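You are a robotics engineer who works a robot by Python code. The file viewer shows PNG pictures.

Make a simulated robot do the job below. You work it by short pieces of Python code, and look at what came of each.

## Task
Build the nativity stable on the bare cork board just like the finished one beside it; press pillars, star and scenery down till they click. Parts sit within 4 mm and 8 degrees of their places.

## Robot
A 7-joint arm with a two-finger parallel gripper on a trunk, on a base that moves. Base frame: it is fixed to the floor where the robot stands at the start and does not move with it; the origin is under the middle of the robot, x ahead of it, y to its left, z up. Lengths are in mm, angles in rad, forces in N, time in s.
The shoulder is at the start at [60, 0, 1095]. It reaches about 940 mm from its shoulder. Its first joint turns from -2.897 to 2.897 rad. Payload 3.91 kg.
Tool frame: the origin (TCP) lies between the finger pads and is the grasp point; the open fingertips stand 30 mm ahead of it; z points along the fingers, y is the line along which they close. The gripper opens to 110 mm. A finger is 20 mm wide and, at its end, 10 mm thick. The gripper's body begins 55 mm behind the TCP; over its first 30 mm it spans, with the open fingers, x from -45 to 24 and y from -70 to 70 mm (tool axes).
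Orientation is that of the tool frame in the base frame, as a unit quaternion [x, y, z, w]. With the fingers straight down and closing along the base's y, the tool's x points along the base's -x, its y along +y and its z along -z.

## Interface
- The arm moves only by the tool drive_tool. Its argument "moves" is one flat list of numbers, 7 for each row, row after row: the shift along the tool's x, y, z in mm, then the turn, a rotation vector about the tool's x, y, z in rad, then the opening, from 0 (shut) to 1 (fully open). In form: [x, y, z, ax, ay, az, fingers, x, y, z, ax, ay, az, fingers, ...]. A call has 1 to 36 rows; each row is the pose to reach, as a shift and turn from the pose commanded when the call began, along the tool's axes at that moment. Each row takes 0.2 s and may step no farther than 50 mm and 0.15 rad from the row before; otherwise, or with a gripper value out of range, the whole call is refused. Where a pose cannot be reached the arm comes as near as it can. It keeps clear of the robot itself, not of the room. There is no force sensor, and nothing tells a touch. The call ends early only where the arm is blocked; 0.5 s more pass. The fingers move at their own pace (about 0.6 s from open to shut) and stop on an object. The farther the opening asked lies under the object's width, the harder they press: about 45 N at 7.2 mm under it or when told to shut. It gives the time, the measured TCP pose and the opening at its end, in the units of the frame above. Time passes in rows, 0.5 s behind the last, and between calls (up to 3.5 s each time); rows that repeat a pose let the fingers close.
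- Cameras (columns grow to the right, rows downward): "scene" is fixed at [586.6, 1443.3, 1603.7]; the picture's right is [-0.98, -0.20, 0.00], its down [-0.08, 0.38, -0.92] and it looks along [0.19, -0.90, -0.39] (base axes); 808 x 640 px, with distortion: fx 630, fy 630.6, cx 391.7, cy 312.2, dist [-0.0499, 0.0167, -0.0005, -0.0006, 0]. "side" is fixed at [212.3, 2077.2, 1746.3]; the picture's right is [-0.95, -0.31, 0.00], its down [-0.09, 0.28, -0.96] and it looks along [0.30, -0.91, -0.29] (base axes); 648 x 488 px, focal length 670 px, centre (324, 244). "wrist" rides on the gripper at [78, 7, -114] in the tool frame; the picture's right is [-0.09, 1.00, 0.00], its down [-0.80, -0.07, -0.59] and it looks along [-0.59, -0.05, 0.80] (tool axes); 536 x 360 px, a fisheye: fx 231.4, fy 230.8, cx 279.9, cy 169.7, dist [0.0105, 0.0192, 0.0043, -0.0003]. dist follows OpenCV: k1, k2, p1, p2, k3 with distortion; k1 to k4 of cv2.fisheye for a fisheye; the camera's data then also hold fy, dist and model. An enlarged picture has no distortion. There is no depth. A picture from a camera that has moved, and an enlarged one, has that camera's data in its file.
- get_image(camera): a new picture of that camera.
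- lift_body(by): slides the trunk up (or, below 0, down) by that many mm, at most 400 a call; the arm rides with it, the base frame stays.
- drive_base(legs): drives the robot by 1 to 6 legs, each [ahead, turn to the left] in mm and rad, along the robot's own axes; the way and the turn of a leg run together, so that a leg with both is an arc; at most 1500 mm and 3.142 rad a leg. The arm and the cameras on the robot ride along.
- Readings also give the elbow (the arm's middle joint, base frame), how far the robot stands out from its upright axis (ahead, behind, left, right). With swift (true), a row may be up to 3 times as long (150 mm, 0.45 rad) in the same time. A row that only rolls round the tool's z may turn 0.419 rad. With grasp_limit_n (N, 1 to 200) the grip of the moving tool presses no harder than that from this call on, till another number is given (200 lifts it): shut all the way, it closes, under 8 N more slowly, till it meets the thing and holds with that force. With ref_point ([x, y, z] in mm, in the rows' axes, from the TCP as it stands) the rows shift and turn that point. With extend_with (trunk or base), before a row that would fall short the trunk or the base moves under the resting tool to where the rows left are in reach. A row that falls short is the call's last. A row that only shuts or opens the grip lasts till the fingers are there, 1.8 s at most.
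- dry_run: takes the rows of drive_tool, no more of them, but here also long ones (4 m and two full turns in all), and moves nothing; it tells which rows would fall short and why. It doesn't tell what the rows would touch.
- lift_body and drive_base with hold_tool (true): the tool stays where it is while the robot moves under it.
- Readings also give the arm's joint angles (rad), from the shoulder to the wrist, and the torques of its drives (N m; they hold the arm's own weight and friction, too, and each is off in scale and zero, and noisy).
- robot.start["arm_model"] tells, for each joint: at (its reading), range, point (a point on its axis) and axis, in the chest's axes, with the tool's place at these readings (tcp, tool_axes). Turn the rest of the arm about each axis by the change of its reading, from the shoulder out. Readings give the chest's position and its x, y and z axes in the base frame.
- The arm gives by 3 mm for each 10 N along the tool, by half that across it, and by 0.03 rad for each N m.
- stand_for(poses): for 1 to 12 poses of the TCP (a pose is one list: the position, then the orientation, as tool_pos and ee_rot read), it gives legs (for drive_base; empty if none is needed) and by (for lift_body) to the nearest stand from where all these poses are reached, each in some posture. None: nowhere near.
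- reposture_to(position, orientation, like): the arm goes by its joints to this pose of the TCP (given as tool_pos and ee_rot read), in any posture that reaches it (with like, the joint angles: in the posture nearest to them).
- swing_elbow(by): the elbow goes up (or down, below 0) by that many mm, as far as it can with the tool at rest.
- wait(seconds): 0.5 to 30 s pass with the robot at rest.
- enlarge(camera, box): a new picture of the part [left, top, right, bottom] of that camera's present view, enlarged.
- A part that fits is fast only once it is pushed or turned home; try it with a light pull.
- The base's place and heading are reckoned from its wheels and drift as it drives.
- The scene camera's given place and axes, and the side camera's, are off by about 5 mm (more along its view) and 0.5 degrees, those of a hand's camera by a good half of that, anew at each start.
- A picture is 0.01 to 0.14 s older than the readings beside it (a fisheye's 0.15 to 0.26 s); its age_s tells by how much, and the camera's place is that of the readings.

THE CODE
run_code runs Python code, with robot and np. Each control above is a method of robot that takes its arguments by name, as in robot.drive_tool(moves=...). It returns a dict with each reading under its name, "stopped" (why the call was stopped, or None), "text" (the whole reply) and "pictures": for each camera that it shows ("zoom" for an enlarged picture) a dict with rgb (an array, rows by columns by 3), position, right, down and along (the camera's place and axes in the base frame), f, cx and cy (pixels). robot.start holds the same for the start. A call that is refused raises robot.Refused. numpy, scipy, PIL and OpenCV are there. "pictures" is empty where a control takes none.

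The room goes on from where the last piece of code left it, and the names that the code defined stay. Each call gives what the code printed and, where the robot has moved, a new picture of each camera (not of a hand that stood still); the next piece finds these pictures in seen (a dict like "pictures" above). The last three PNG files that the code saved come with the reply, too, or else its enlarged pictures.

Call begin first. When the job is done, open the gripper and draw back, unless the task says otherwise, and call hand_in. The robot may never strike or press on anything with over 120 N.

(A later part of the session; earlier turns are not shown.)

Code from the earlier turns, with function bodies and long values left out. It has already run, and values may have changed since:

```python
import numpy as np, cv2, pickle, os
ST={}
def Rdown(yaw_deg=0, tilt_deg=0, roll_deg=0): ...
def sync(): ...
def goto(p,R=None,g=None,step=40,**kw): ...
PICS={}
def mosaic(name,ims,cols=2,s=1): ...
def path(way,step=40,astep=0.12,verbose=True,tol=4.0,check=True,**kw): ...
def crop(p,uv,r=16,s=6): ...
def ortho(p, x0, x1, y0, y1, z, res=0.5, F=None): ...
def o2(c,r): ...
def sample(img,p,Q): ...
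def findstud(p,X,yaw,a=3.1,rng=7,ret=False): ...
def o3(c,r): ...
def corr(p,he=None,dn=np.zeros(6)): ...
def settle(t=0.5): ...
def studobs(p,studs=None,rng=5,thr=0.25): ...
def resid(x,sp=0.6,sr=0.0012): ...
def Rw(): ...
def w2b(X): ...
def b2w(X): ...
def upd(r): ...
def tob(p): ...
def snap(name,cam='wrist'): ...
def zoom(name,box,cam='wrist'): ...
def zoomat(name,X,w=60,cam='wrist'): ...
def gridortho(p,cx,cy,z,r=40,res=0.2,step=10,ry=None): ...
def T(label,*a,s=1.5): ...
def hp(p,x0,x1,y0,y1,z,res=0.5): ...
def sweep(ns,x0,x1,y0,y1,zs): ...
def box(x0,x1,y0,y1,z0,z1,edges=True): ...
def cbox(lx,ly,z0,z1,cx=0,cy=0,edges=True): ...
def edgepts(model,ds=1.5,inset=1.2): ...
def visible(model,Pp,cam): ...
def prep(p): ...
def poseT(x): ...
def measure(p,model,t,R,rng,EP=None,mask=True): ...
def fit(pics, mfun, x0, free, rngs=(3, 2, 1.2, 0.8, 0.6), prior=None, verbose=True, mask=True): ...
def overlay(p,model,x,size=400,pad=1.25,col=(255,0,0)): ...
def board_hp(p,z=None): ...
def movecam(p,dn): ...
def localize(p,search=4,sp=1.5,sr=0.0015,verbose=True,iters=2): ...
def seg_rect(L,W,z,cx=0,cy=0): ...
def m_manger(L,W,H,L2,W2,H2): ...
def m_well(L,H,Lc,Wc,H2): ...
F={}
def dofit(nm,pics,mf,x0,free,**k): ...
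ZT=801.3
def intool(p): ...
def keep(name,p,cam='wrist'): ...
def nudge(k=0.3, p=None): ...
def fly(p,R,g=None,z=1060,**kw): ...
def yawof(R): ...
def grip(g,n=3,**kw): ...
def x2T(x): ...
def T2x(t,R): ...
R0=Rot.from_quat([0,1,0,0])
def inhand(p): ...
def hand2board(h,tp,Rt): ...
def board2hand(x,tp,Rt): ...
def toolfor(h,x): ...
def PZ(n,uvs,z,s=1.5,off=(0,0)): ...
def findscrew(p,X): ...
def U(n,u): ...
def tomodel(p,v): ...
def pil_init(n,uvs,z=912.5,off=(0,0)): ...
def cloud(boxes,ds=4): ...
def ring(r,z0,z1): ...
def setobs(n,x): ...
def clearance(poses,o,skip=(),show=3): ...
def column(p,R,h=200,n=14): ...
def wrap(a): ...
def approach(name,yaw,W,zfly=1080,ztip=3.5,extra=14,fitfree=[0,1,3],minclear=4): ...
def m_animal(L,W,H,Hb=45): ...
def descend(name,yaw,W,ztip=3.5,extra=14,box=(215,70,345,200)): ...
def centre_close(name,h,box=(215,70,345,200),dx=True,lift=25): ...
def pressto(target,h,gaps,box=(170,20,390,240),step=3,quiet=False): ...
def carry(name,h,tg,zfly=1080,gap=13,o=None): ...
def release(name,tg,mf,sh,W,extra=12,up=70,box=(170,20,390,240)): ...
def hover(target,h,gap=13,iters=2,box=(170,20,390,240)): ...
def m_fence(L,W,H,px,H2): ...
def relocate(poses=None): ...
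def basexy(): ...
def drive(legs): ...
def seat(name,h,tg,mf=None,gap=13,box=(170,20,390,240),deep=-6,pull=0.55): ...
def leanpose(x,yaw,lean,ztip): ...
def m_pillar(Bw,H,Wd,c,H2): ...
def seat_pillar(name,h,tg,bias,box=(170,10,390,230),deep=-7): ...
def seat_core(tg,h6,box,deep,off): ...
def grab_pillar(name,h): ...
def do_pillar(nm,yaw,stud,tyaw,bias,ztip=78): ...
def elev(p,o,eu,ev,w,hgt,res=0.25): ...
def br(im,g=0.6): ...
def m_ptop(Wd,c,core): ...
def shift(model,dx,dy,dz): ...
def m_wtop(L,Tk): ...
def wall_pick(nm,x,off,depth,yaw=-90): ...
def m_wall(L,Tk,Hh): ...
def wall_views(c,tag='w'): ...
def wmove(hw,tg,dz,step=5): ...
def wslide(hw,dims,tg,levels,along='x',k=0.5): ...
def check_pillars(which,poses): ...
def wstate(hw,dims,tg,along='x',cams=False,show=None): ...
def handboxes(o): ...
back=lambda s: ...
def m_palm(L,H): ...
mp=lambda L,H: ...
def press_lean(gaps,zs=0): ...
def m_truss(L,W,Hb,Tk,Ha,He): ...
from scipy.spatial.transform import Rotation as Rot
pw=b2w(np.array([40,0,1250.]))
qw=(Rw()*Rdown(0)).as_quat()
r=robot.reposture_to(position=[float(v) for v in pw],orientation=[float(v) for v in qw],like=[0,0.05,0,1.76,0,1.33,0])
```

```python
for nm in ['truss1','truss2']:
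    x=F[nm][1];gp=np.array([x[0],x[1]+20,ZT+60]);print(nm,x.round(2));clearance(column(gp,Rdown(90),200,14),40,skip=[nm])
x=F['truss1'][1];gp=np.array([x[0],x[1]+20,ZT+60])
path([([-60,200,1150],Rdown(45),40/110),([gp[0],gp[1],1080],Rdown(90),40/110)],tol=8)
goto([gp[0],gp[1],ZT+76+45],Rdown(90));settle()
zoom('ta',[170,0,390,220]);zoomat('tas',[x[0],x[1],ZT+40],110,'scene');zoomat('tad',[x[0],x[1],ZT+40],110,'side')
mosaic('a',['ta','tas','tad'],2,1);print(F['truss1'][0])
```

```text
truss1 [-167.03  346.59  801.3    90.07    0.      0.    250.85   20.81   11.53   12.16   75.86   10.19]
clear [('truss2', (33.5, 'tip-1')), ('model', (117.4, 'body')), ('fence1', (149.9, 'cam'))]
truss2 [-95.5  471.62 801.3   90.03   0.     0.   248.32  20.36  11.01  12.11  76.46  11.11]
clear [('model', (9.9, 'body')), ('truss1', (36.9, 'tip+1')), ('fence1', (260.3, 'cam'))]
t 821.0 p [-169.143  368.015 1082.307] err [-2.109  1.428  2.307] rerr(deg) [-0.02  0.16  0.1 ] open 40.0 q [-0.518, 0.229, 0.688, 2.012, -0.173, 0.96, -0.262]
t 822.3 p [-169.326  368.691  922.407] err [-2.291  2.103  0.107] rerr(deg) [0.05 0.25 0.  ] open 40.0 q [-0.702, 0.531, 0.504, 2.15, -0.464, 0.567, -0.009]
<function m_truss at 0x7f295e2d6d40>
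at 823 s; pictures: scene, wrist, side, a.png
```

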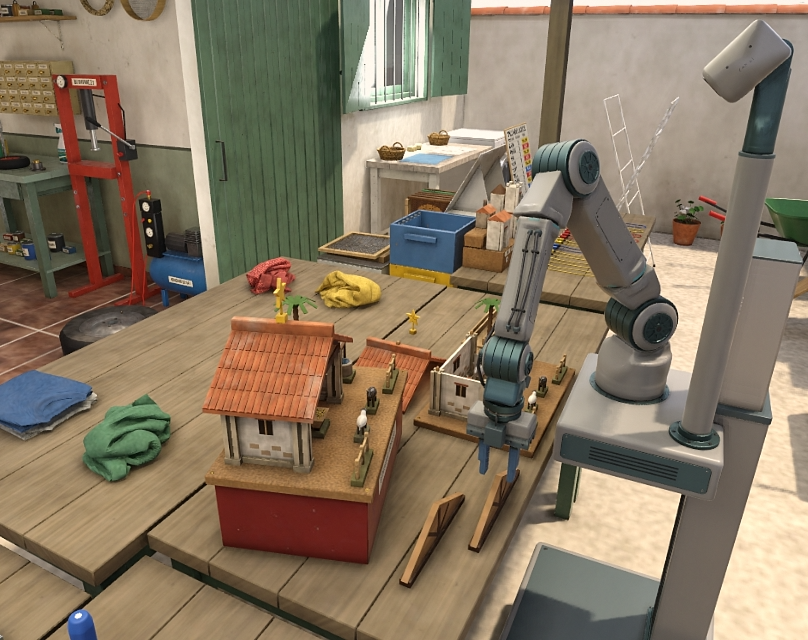

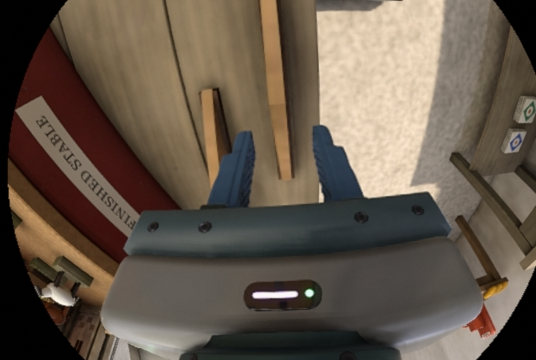

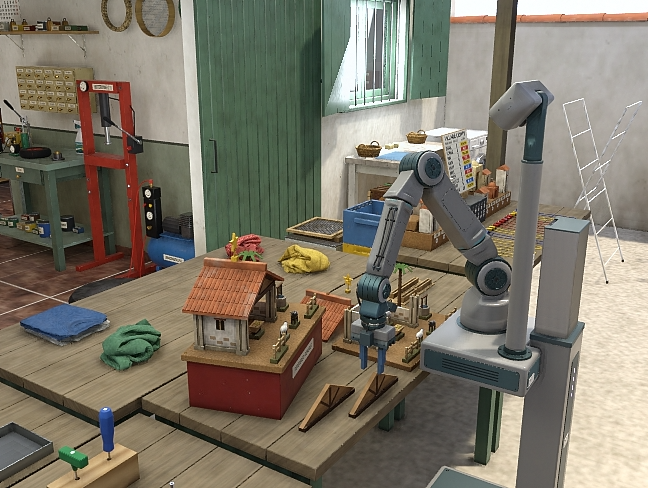

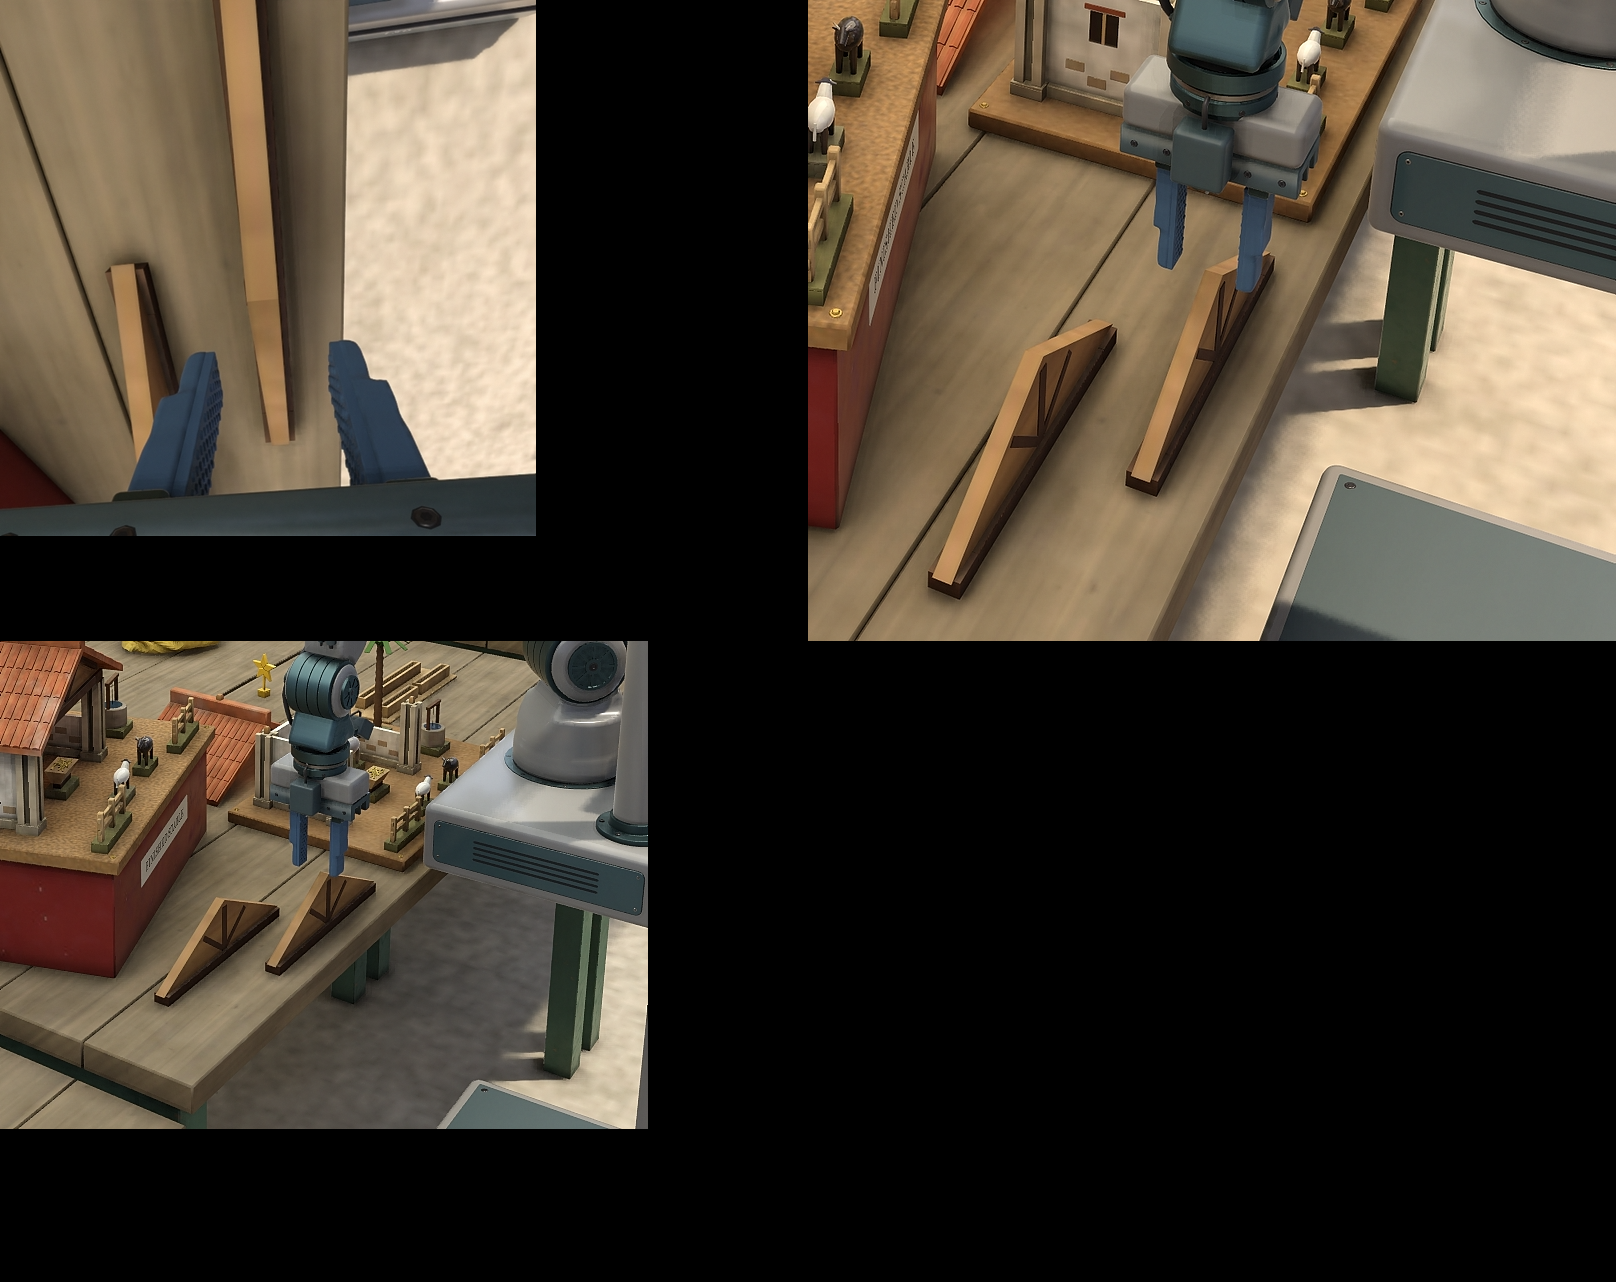

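```python
nudge(1.0);print(ST['cp'],ST['p'])
mf,x=F['truss1']
xs=fit(['tas','tad','ts','td'],mf,x,[0,1,3,6,7,8,9,10,11]);
xw=fit(['ta'],mf,xs,[0,1,3])
x2=fit(['tas','tad','ts','td'],mf,F['truss2'][1],[0,1,3,6,7,8,9,10,11]);
mosaic('a',[overlay(PICS['ta'],mf,xw,700,1.1),overlay(PICS['tas'],mf,xs,700,1.1),overlay(PICS['td'],mf,xs,700,1.1),overlay(PICS['ts'],mf,x2,700,1.1)],2,1)
```

```text
[-169.229  368.717  922.807] [-169.229  368.717  922.807]
fit [-167.43  348.2   801.3    90.09    0.      0.    245.88   20.04   11.4    12.01   77.12   12.73] n [657, 718, 780, 765] med 0.14
fit [-166.04  347.47  801.3    89.96    0.      0.    245.88   20.04   11.4    12.01   77.12   12.73] n [591] med 0.11
fit [-95.88 472.94 801.3   90.08   0.     0.   245.37  19.96  11.44  11.96  77.17  12.85] n [775, 763, 749, 767] med 0.14
at 823 s; pictures: a.png
```

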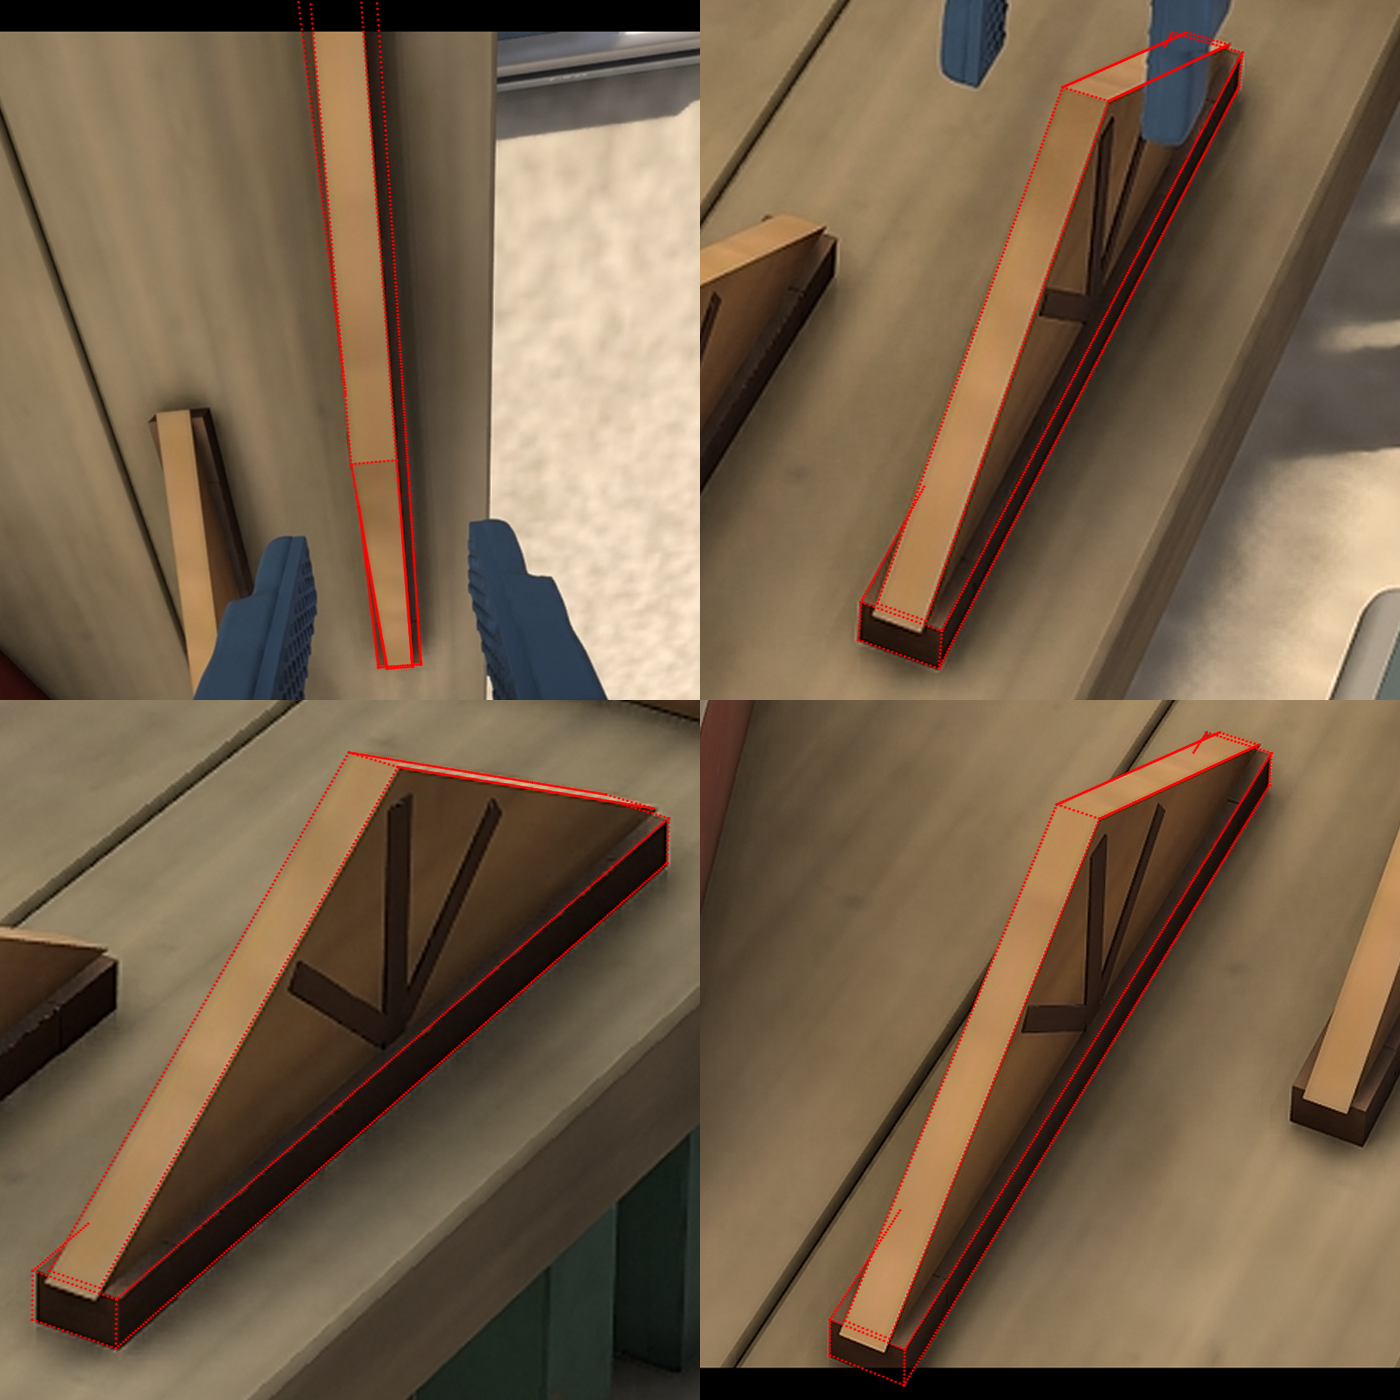

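```python
def m_tr(L,W,Hb,Tk,Ha,He,Lg):
    m=[cbox(L,W,0,Hb)]+[cbox(Lg*(1-(i+1)/12),Tk,Hb,He+(Ha-He)*(i+1)/12-0.2,edges=False) for i in range(11)]
    for b in(1,-1): m+=[((a*Lg/2,b*Tk/2,He),(0,b*Tk/2,Ha)) for a in(1,-1)]
    m+=[((0,-Tk/2,Ha),(0,Tk/2,Ha))]+[((a*Lg/2,-Tk/2,He),(a*Lg/2,Tk/2,He)) for a in(1,-1)]
    return m
xs=fit(['tas','tad','ts','td'],m_tr,[*xs[:11],11.6,250],[0,1,3,6,7,8,9,10,11,12],rngs=(1.5,1,0.7,0.5))
x2=fit(['tas','tad','ts','td'],m_tr,[*x2[:11],11.6,250],[0,1,3,6,7,8,9,10,11,12],rngs=(1.5,1,0.7,0.5))
TS=(xs[6:]+x2[6:])/2;print(TS)
xw=fit(['ta'],m_tr,[*xw[:6],*TS],[0,1,3])
F['truss1']=(m_tr,xw);F['truss2']=(m_tr,np.array([*x2[:6],*TS]))
gp=np.array([xw[0],xw[1]+20,ZT+62]);R=Rdown(xw[3])
goto([gp[0],gp[1],ST['cp'][2]],R,verbose=False);goto(gp,R,step=15);settle()
q=zoom('tg',[190,0,370,215]);nudge(0.5,q)
h0=np.concatenate([board2hand(xw[:6],ST['cp'],ST['cR']),TS]);print(h0.round(2))
hg=fit([inhand(q)],m_tr,h0,[0,1,3])
zoomat('tgs',[xw[0],xw[1],ZT+40],80,'scene')
mosaic('a',[overlay(inhand(q),m_tr,hg,700,1.1),'tg','tgs'],3,1)
```

```text
fit [-167.44  348.25  801.3    90.09    0.      0.    245.76   20.03   11.39   12.01   77.15   11.32  251.38] n [672, 723, 795, 775] med 0.14
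fit [-95.9  473.03 801.3   90.09   0.     0.   245.21  19.93  11.43  11.97  77.22  11.32 251.35] n [785, 766, 761, 772] med 0.15
[245.487  19.981  11.412  11.989  77.188  11.319 251.368]
fit [-166.04  347.37  801.3    89.97    0.      0.    245.49   19.98   11.41   11.99   77.19   11.32  251.37] n [599] med 0.11
t 824.6 p [-165.545  365.051  864.807] err [ 0.492 -2.32   1.507] rerr(deg) [ 0.18 -0.14 -0.12] open 40.0 q [-0.803, 0.654, 0.374, 2.159, -0.576, 0.421, 0.084]
[-18.76   0.51 -62.59   0.04   0.04   0.11 245.49  19.98  11.41  11.99  77.19  11.32 251.37]
fit [-18.04   1.01 -62.59   0.04   0.04   0.11 245.49  19.98  11.41  11.99  77.19  11.32 251.37] n [454] med 0.09
at 825 s; pictures: scene, wrist, side
```

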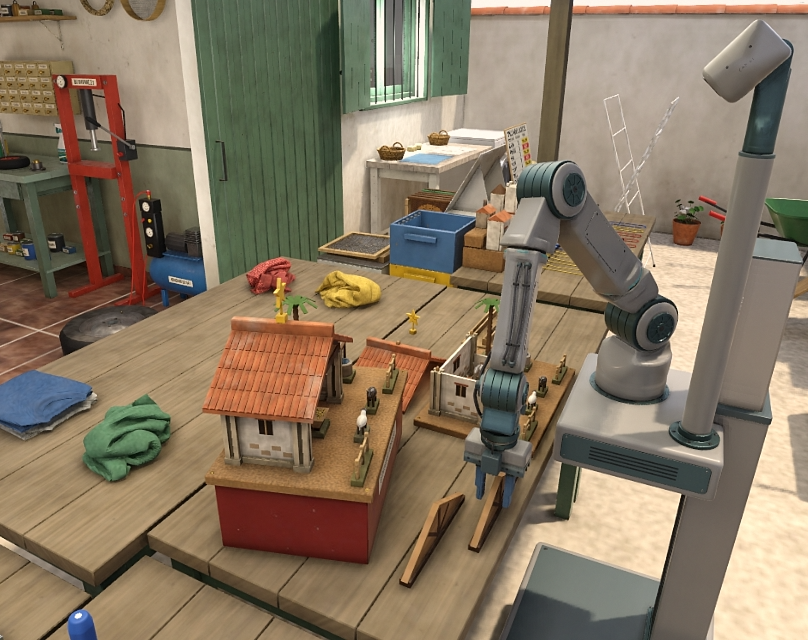

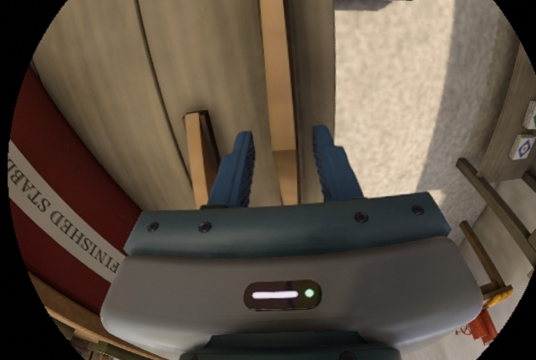

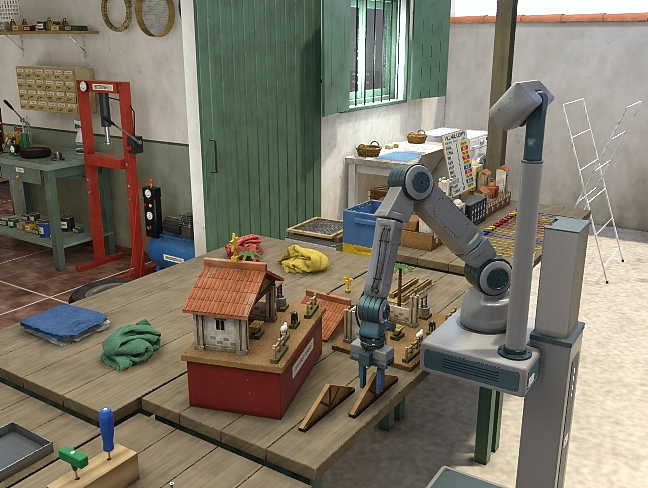

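```python
Rh=ST['cR']*R0.inv()
goto(ST['cp']+Rh.apply([0,hg[1]+0.3,0]),verbose=False)
grip(0,4,verbose=False);settle();q=zoom('tc',[190,0,370,215]);print('opening',ST['o'],ST['p'],ST['cp'])
z=ZT-(q['tp'][2]+ST['cp'][2])/2
h0=hg.copy();h0[1]=-0.3;h0[2]=z
hc=fit([inhand(q)],m_tr,h0,[0,1,3])
goto(ST['cp']+[0,0,25],step=10);settle();q=zoom('th',[190,0,370,215])
hh=fit([inhand(q)],m_tr,hc,[0,1,3]);print('opening',ST['o'])
hh2=fit([inhand(q)],m_tr,hc,[0,1,2,3,4,5])
xb=np.concatenate([hand2board(hh[:6],q['tp'],Rot.from_quat(q['tq'])),TS]);print(xb[:6].round(2))
zoomat('ths',xb[:3]+[0,0,35],70,'scene');zoomat('thd',xb[:3]+[0,0,35],70,'side')
xf=fit(['ths','thd'],m_tr,xb,[0,1,2,3,4,5])
mosaic('a',[overlay(inhand(q),m_tr,hh,600,1.1),'th',overlay(PICS['ths'],m_tr,xf,600,1.1),overlay(PICS['thd'],m_tr,xf,600,1.1)],2,1)
```

```text
opening 11.2 [-165.989  366.692  862.707] [-166.857  366.015  863.926]
fit [-18.79  -0.31 -62.5    0.01   0.04   0.11 245.49  19.98  11.41  11.99  77.19  11.32 251.37] n [308] med 0.09
t 828.3 p [-168.439  365.409  889.607] err [-1.581 -0.606  0.68 ] rerr(deg) [ 0.   -0.19 -0.08] open 11.2 q [-0.764, 0.595, 0.426, 2.164, -0.531, 0.478, 0.051]
fit [-18.82  -0.32 -62.5    0.01   0.04   0.11 245.49  19.98  11.41  11.99  77.19  11.32 251.37] n [300] med 0.08
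opening 11.2
fit [-19.96  -0.29 -61.02   0.02   0.04   0.31 245.49  19.98  11.41  11.99  77.19  11.32 251.37] n [289] med 0.05
[-167.62  346.83  827.22   89.91   -0.11   -0.07]
fit [-168.49  347.13  826.53   89.99   -0.04    0.2   245.49   19.98   11.41   11.99   77.19   11.32  251.37] n [572, 658] med 0.08
at 829 s; pictures: scene, wrist, side, a.png
```

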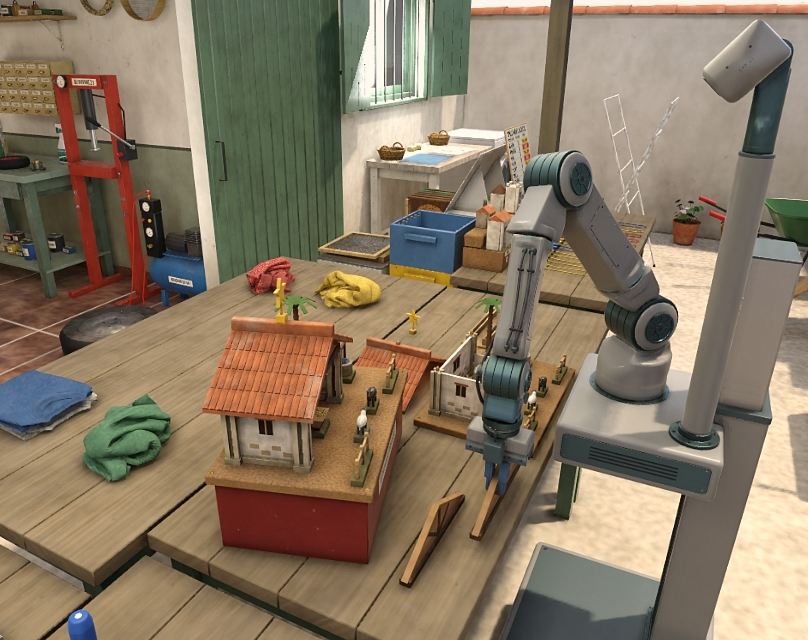

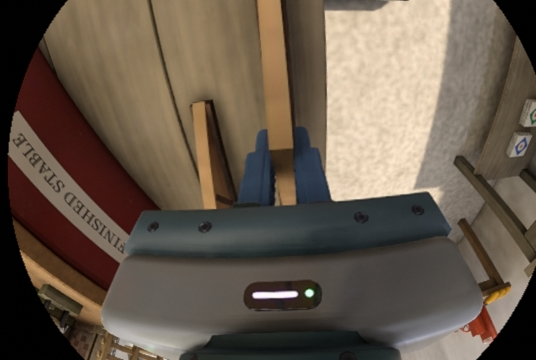

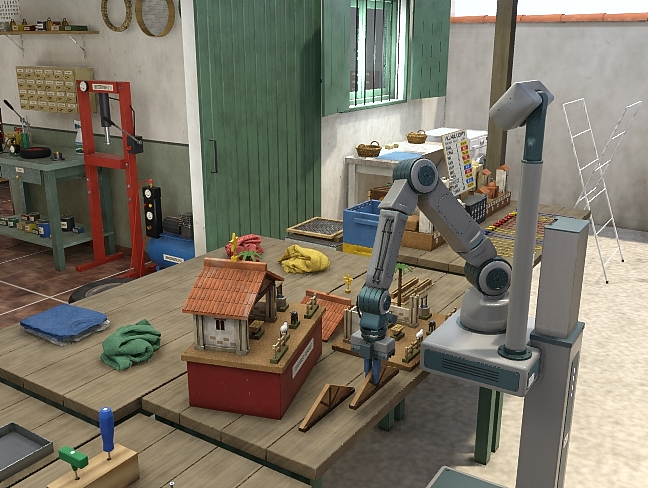

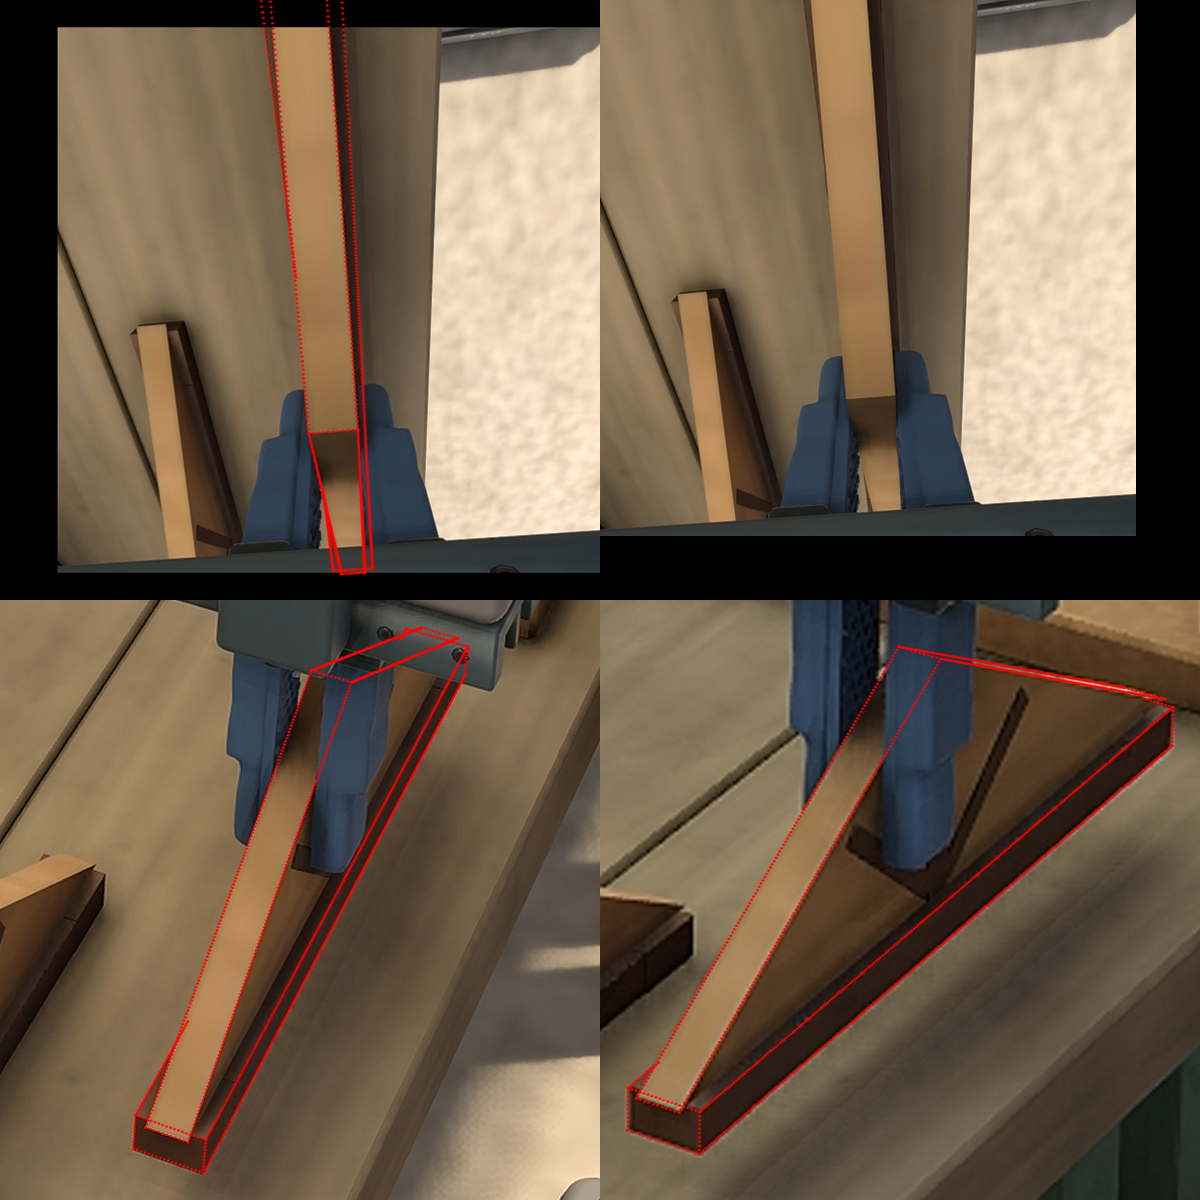

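```python
h=hh.copy();h[4]=0;h[5]=0.15
tg=np.array([60,0,929.6,90,0,0.]);p_,R_=toolfor(h[:6],tg);print(p_)
clearance(column(p_,R_),24,skip=['truss1'])
c=ST['cp'].copy()
path([([c[0]+10,c[1],1070],ST['cR'],0),([-90,80,1070],R_,0),([p_[0],p_[1],1070],R_,0)],tol=8,step=30)
goto(p_+[0,0,30],R_,step=20)
BX=(170,10,390,230)
q=hover(tg,h[:6],gap=20,iters=3,box=BX)
def tstate(h,tg,show=True,sh=None):
    settle();zoom('wa',BX);q=localize('wa',verbose=False);assert q['loc']
    xb=np.concatenate([hand2board(h[:6],q['tp'],Rot.from_quat(q['tq'])),TS])
    hi=fit([inhand(zoom('th',[190,0,370,215]))],m_tr,np.concatenate([h[:6],TS]),[0,1,3],verbose=False,rngs=(1.5,1,0.6))
    zoomat('ths',xb[:3]+[0,0,25],62,'scene');zoomat('thd',xb[:3]+[0,0,25],62,'side')
    xf=fit(['ths','thd'],m_tr,xb,[0,1,2,3,4,5],verbose=False,rngs=(1.5,1,0.7,0.5))
    print('wrist',(xb[:6]-tg).round(2),'fixed',(xf[:6]-tg).round(2),'inhand',hi[[0,1,3]].round(2),'cmd-act z %.1f'%(ST['cp'][2]-q['tp'][2]))
    if show: mosaic('a',[overlay(PICS['ths'],m_tr,xf,700,1.25),overlay(PICS['thd'],m_tr,xf,700,1.25),'wa'],2,1)
    return q,xb,xf
q,xb,xf=tstate(h,tg)
```

```text
[ 59.682  18.653 992.151]
clear [('wallB', (37.6, 'tip-1')), ('ox', (73.4, 'tip+1')), ('pil4', (76.7, 'tip+1'))]
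t 833.9 p [  58.739   18.764 1067.907] err [-0.944  0.111 -2.093] rerr(deg) [ 0.03 -0.14 -0.14] open 11.2 q [0.058, 0.173, 0.115, 2.07, -0.019, 0.899, -1.485]
t 834.9 p [  59.485   19.069 1022.207] err [-0.197  0.416  0.055] rerr(deg) [ 0.03 -0.14 -0.14] open 11.2 q [0.052, 0.25, 0.113, 2.129, -0.035, 0.763, -1.47]
hover to go [ 0.03  0.39 -9.8   0.06  0.23  0.04]
hover to go [ 0.61 -0.57 -0.8   0.04 -0.25 -0.16]
hover to go [-0.14  0.42 -0.32  0.04 -0.29 -0.16]
wrist [ 0.3  -0.29 20.19 -0.06 -0.24 -0.11] fixed [ 0.36 -1.12 20.21 -0.02  0.05  0.13] inhand [-18.8   -0.37  -0.02] cmd-act z -0.2
at 838 s; pictures: scene, wrist, side, a.png
```

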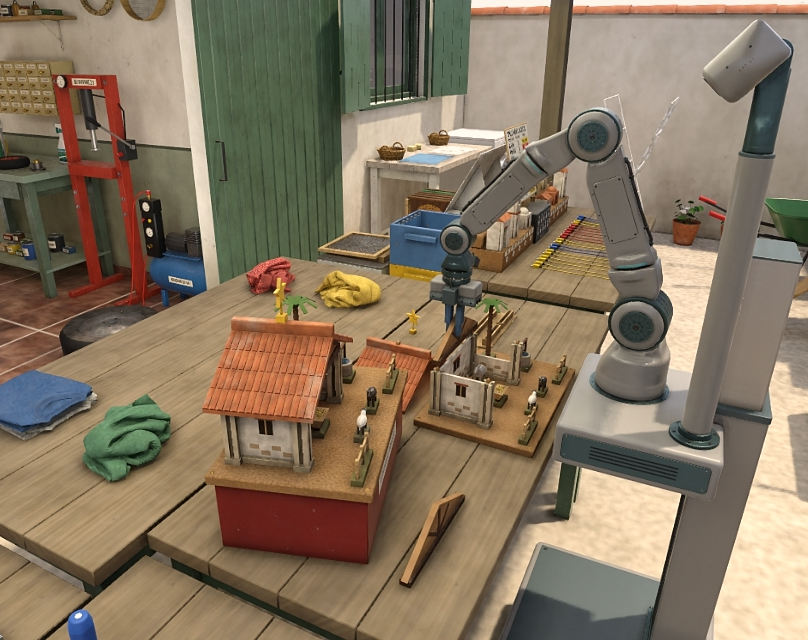

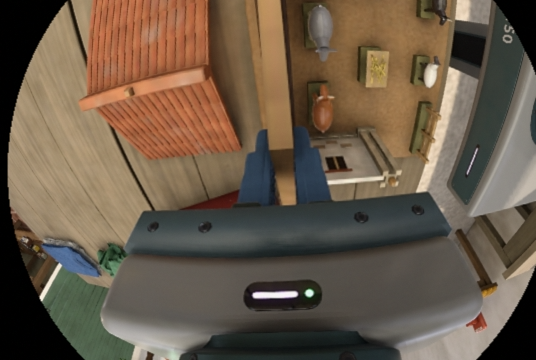

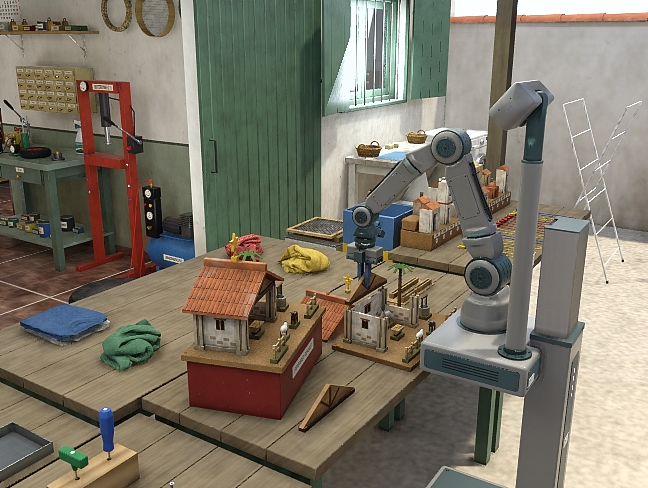

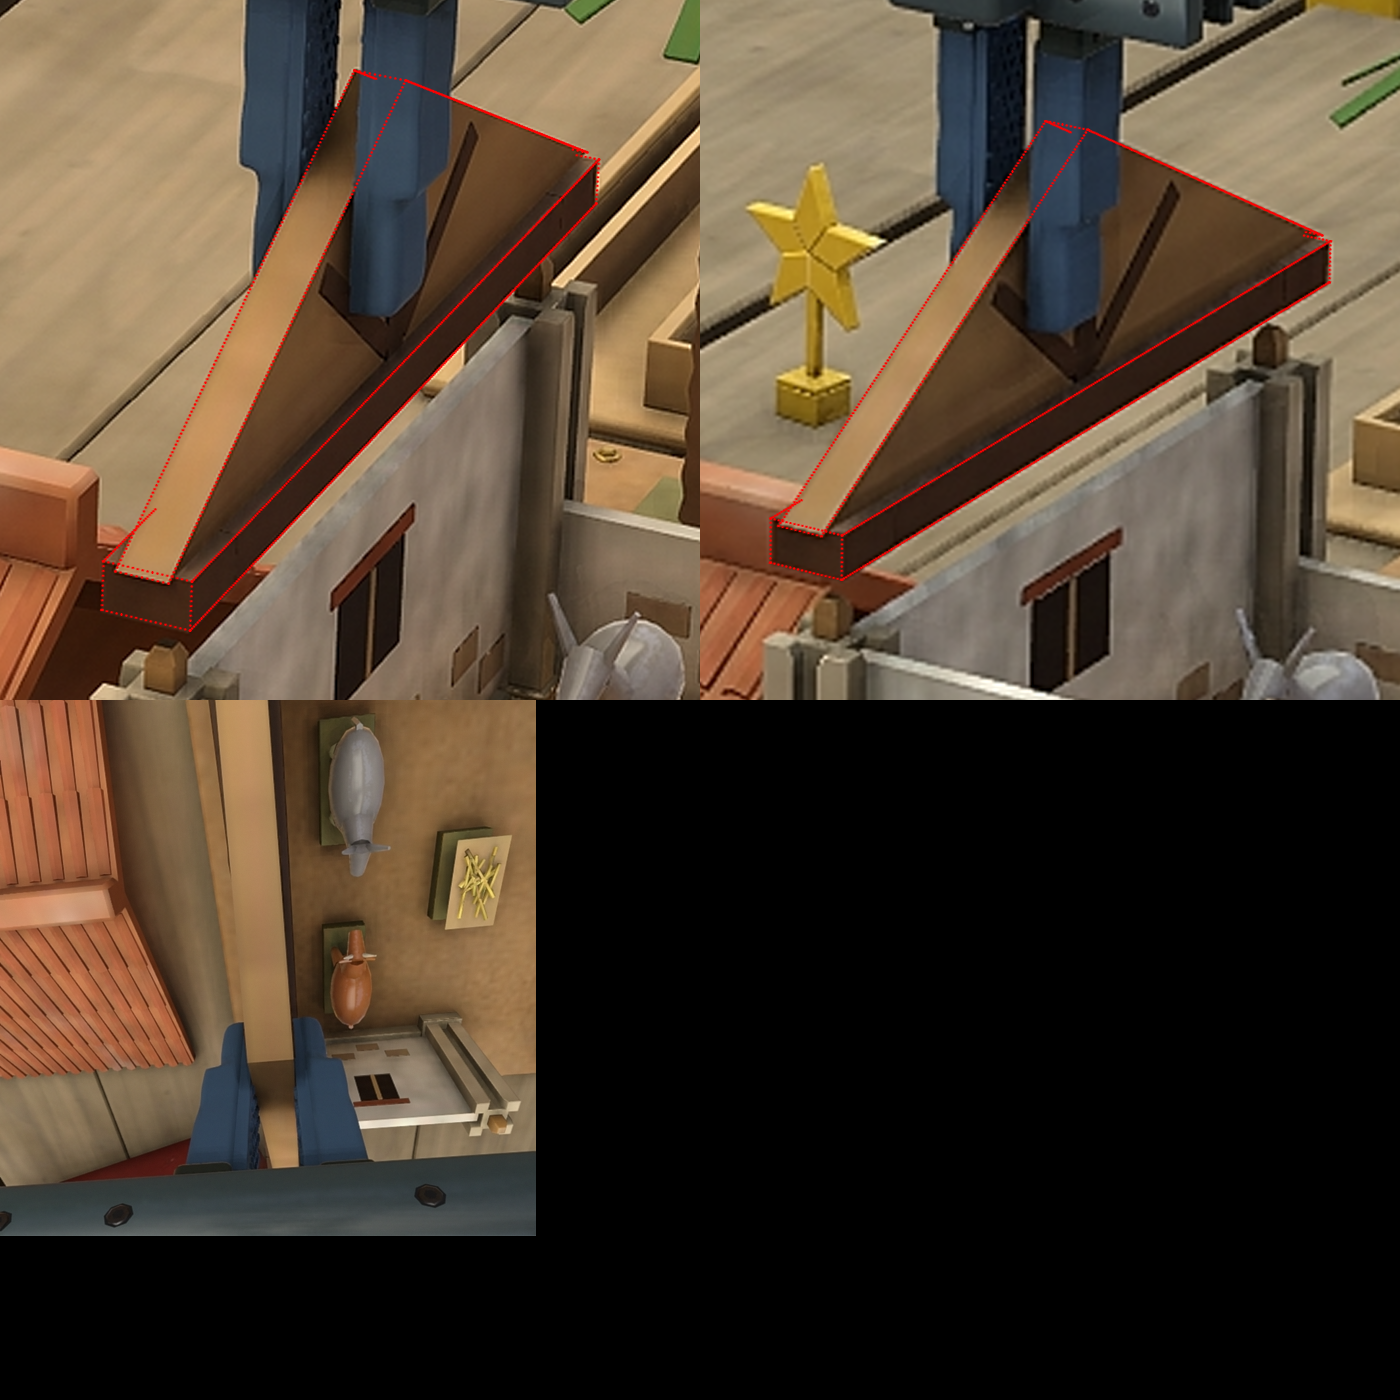

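```python
h[0]=-19.3
def tslide(h,tg,levels,k=0.6):
    for dz in levels:
        wmove(h[:6],tg,dz,step=3);q,xb,xf=tstate(h,tg)
        lag=q['tp'][2]-ST['cp'][2]
        if lag>1.3: print('BINDS or seated at',xb[2]-tg[2]);return False,q,xb
        cz=ST['cp'][2];nudge(k,q)
        if dz<6: ST['cp'][2]=cz
    return True,q,xb
nudge(0.6,q)
ok,q,xb=tslide(h,tg,[13,12,9,6.5,4])
```

```text
wrist [ 0.6  -0.5  12.96 -0.06 -0.22 -0.13] fixed [ 0.7  -0.73 13.19  0.01  0.07  0.11] inhand [-18.77  -0.37  -0.01] cmd-act z -0.0
wrist [ 0.24  0.46 12.04  0.17 -0.   -0.06] fixed [ 0.21  0.06 12.22  0.23  0.29  0.2 ] inhand [-18.79  -0.37  -0.02] cmd-act z -0.1
wrist [-0.01 -0.5   8.7   0.15  0.06 -0.02] fixed [-0.25 -0.27  9.19  0.21  0.24  0.17] inhand [-18.81  -0.34   0.01] cmd-act z 0.3
wrist [ 0.04 -0.23  6.5   0.17  0.02  0.02] fixed [-0.34 -0.08  6.93  0.2   0.29  0.18] inhand [-18.77  -0.34   0.02] cmd-act z 0.0
wrist [ 0.13 -0.2   4.12  0.18  0.01 -0.02] fixed [-0.15 -0.14  4.64  0.25  0.25  0.14] inhand [-18.78  -0.35   0.01] cmd-act z -0.1
at 844 s; pictures: scene, wrist, side, a.png
```

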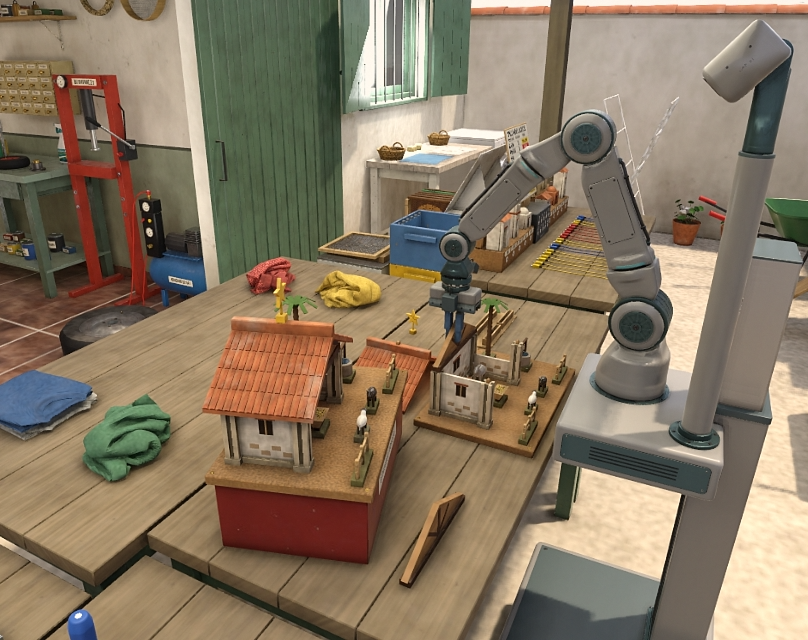

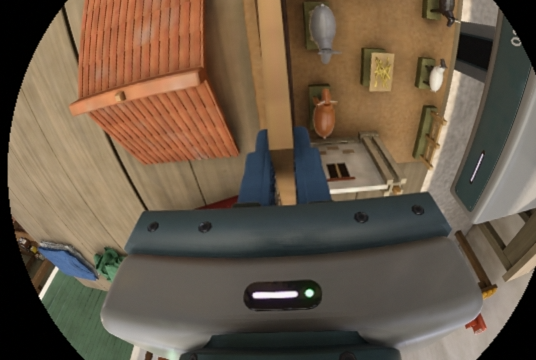

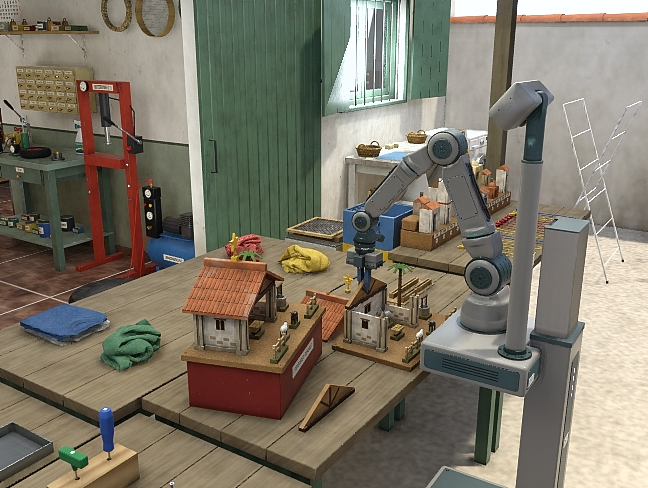

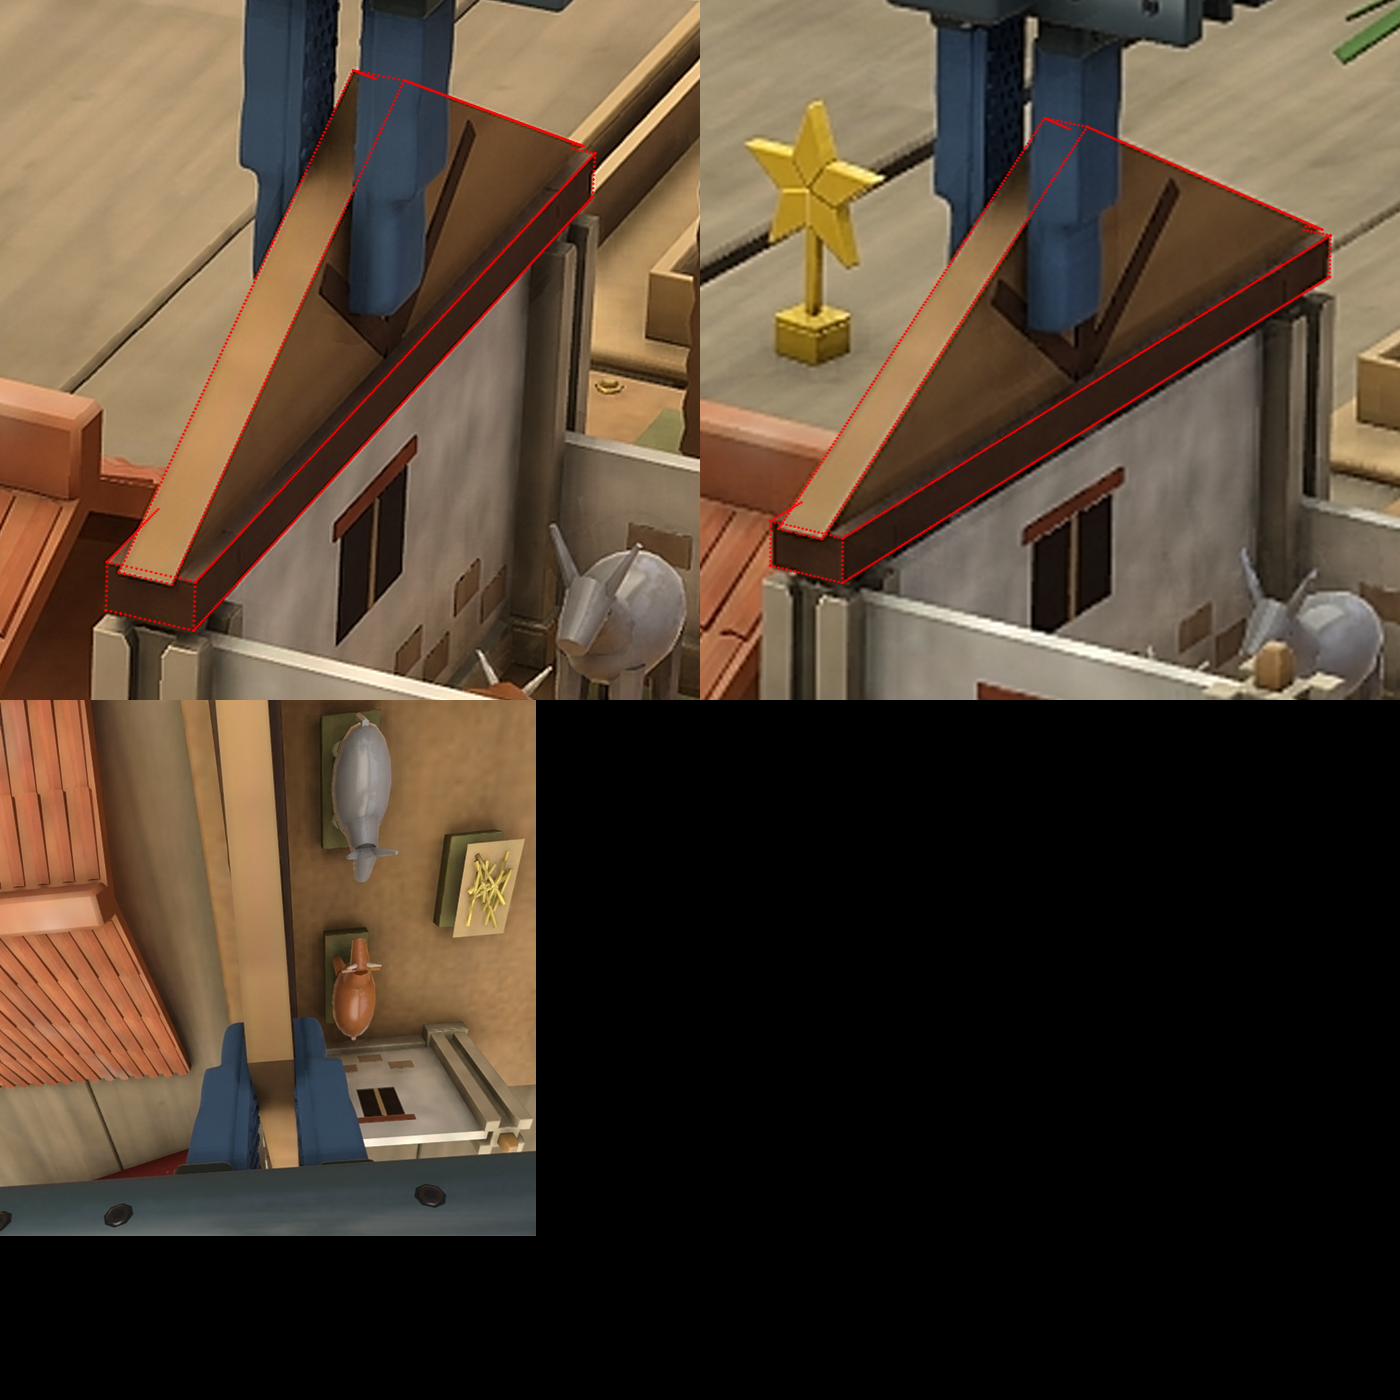

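```python
ok,q,xb=tslide(h,tg,[2,0.3,-1.5,-3],k=0.4)
```

```text
wrist [ 0.2   0.41  2.06  0.17  0.   -0.01] fixed [0.01 0.11 2.2  0.21 0.27 0.17] inhand [-18.78  -0.35   0.  ] cmd-act z -0.1
wrist [-0.57  0.12  0.68 -0.13 -0.07 -0.01] fixed [-0.64 -0.14  0.9  -0.09  0.17  0.19] inhand [-18.78  -0.36   0.01] cmd-act z -0.4
wrist [-0.48  0.46  0.24 -0.17 -0.04 -0.02] fixed [-0.58  0.12  0.51 -0.11  0.19  0.15] inhand [-18.75  -0.37   0.05] cmd-act z -1.7
BINDS or seated at 0.23744830404496042
at 847 s; pictures: scene, wrist, side, a.png
```

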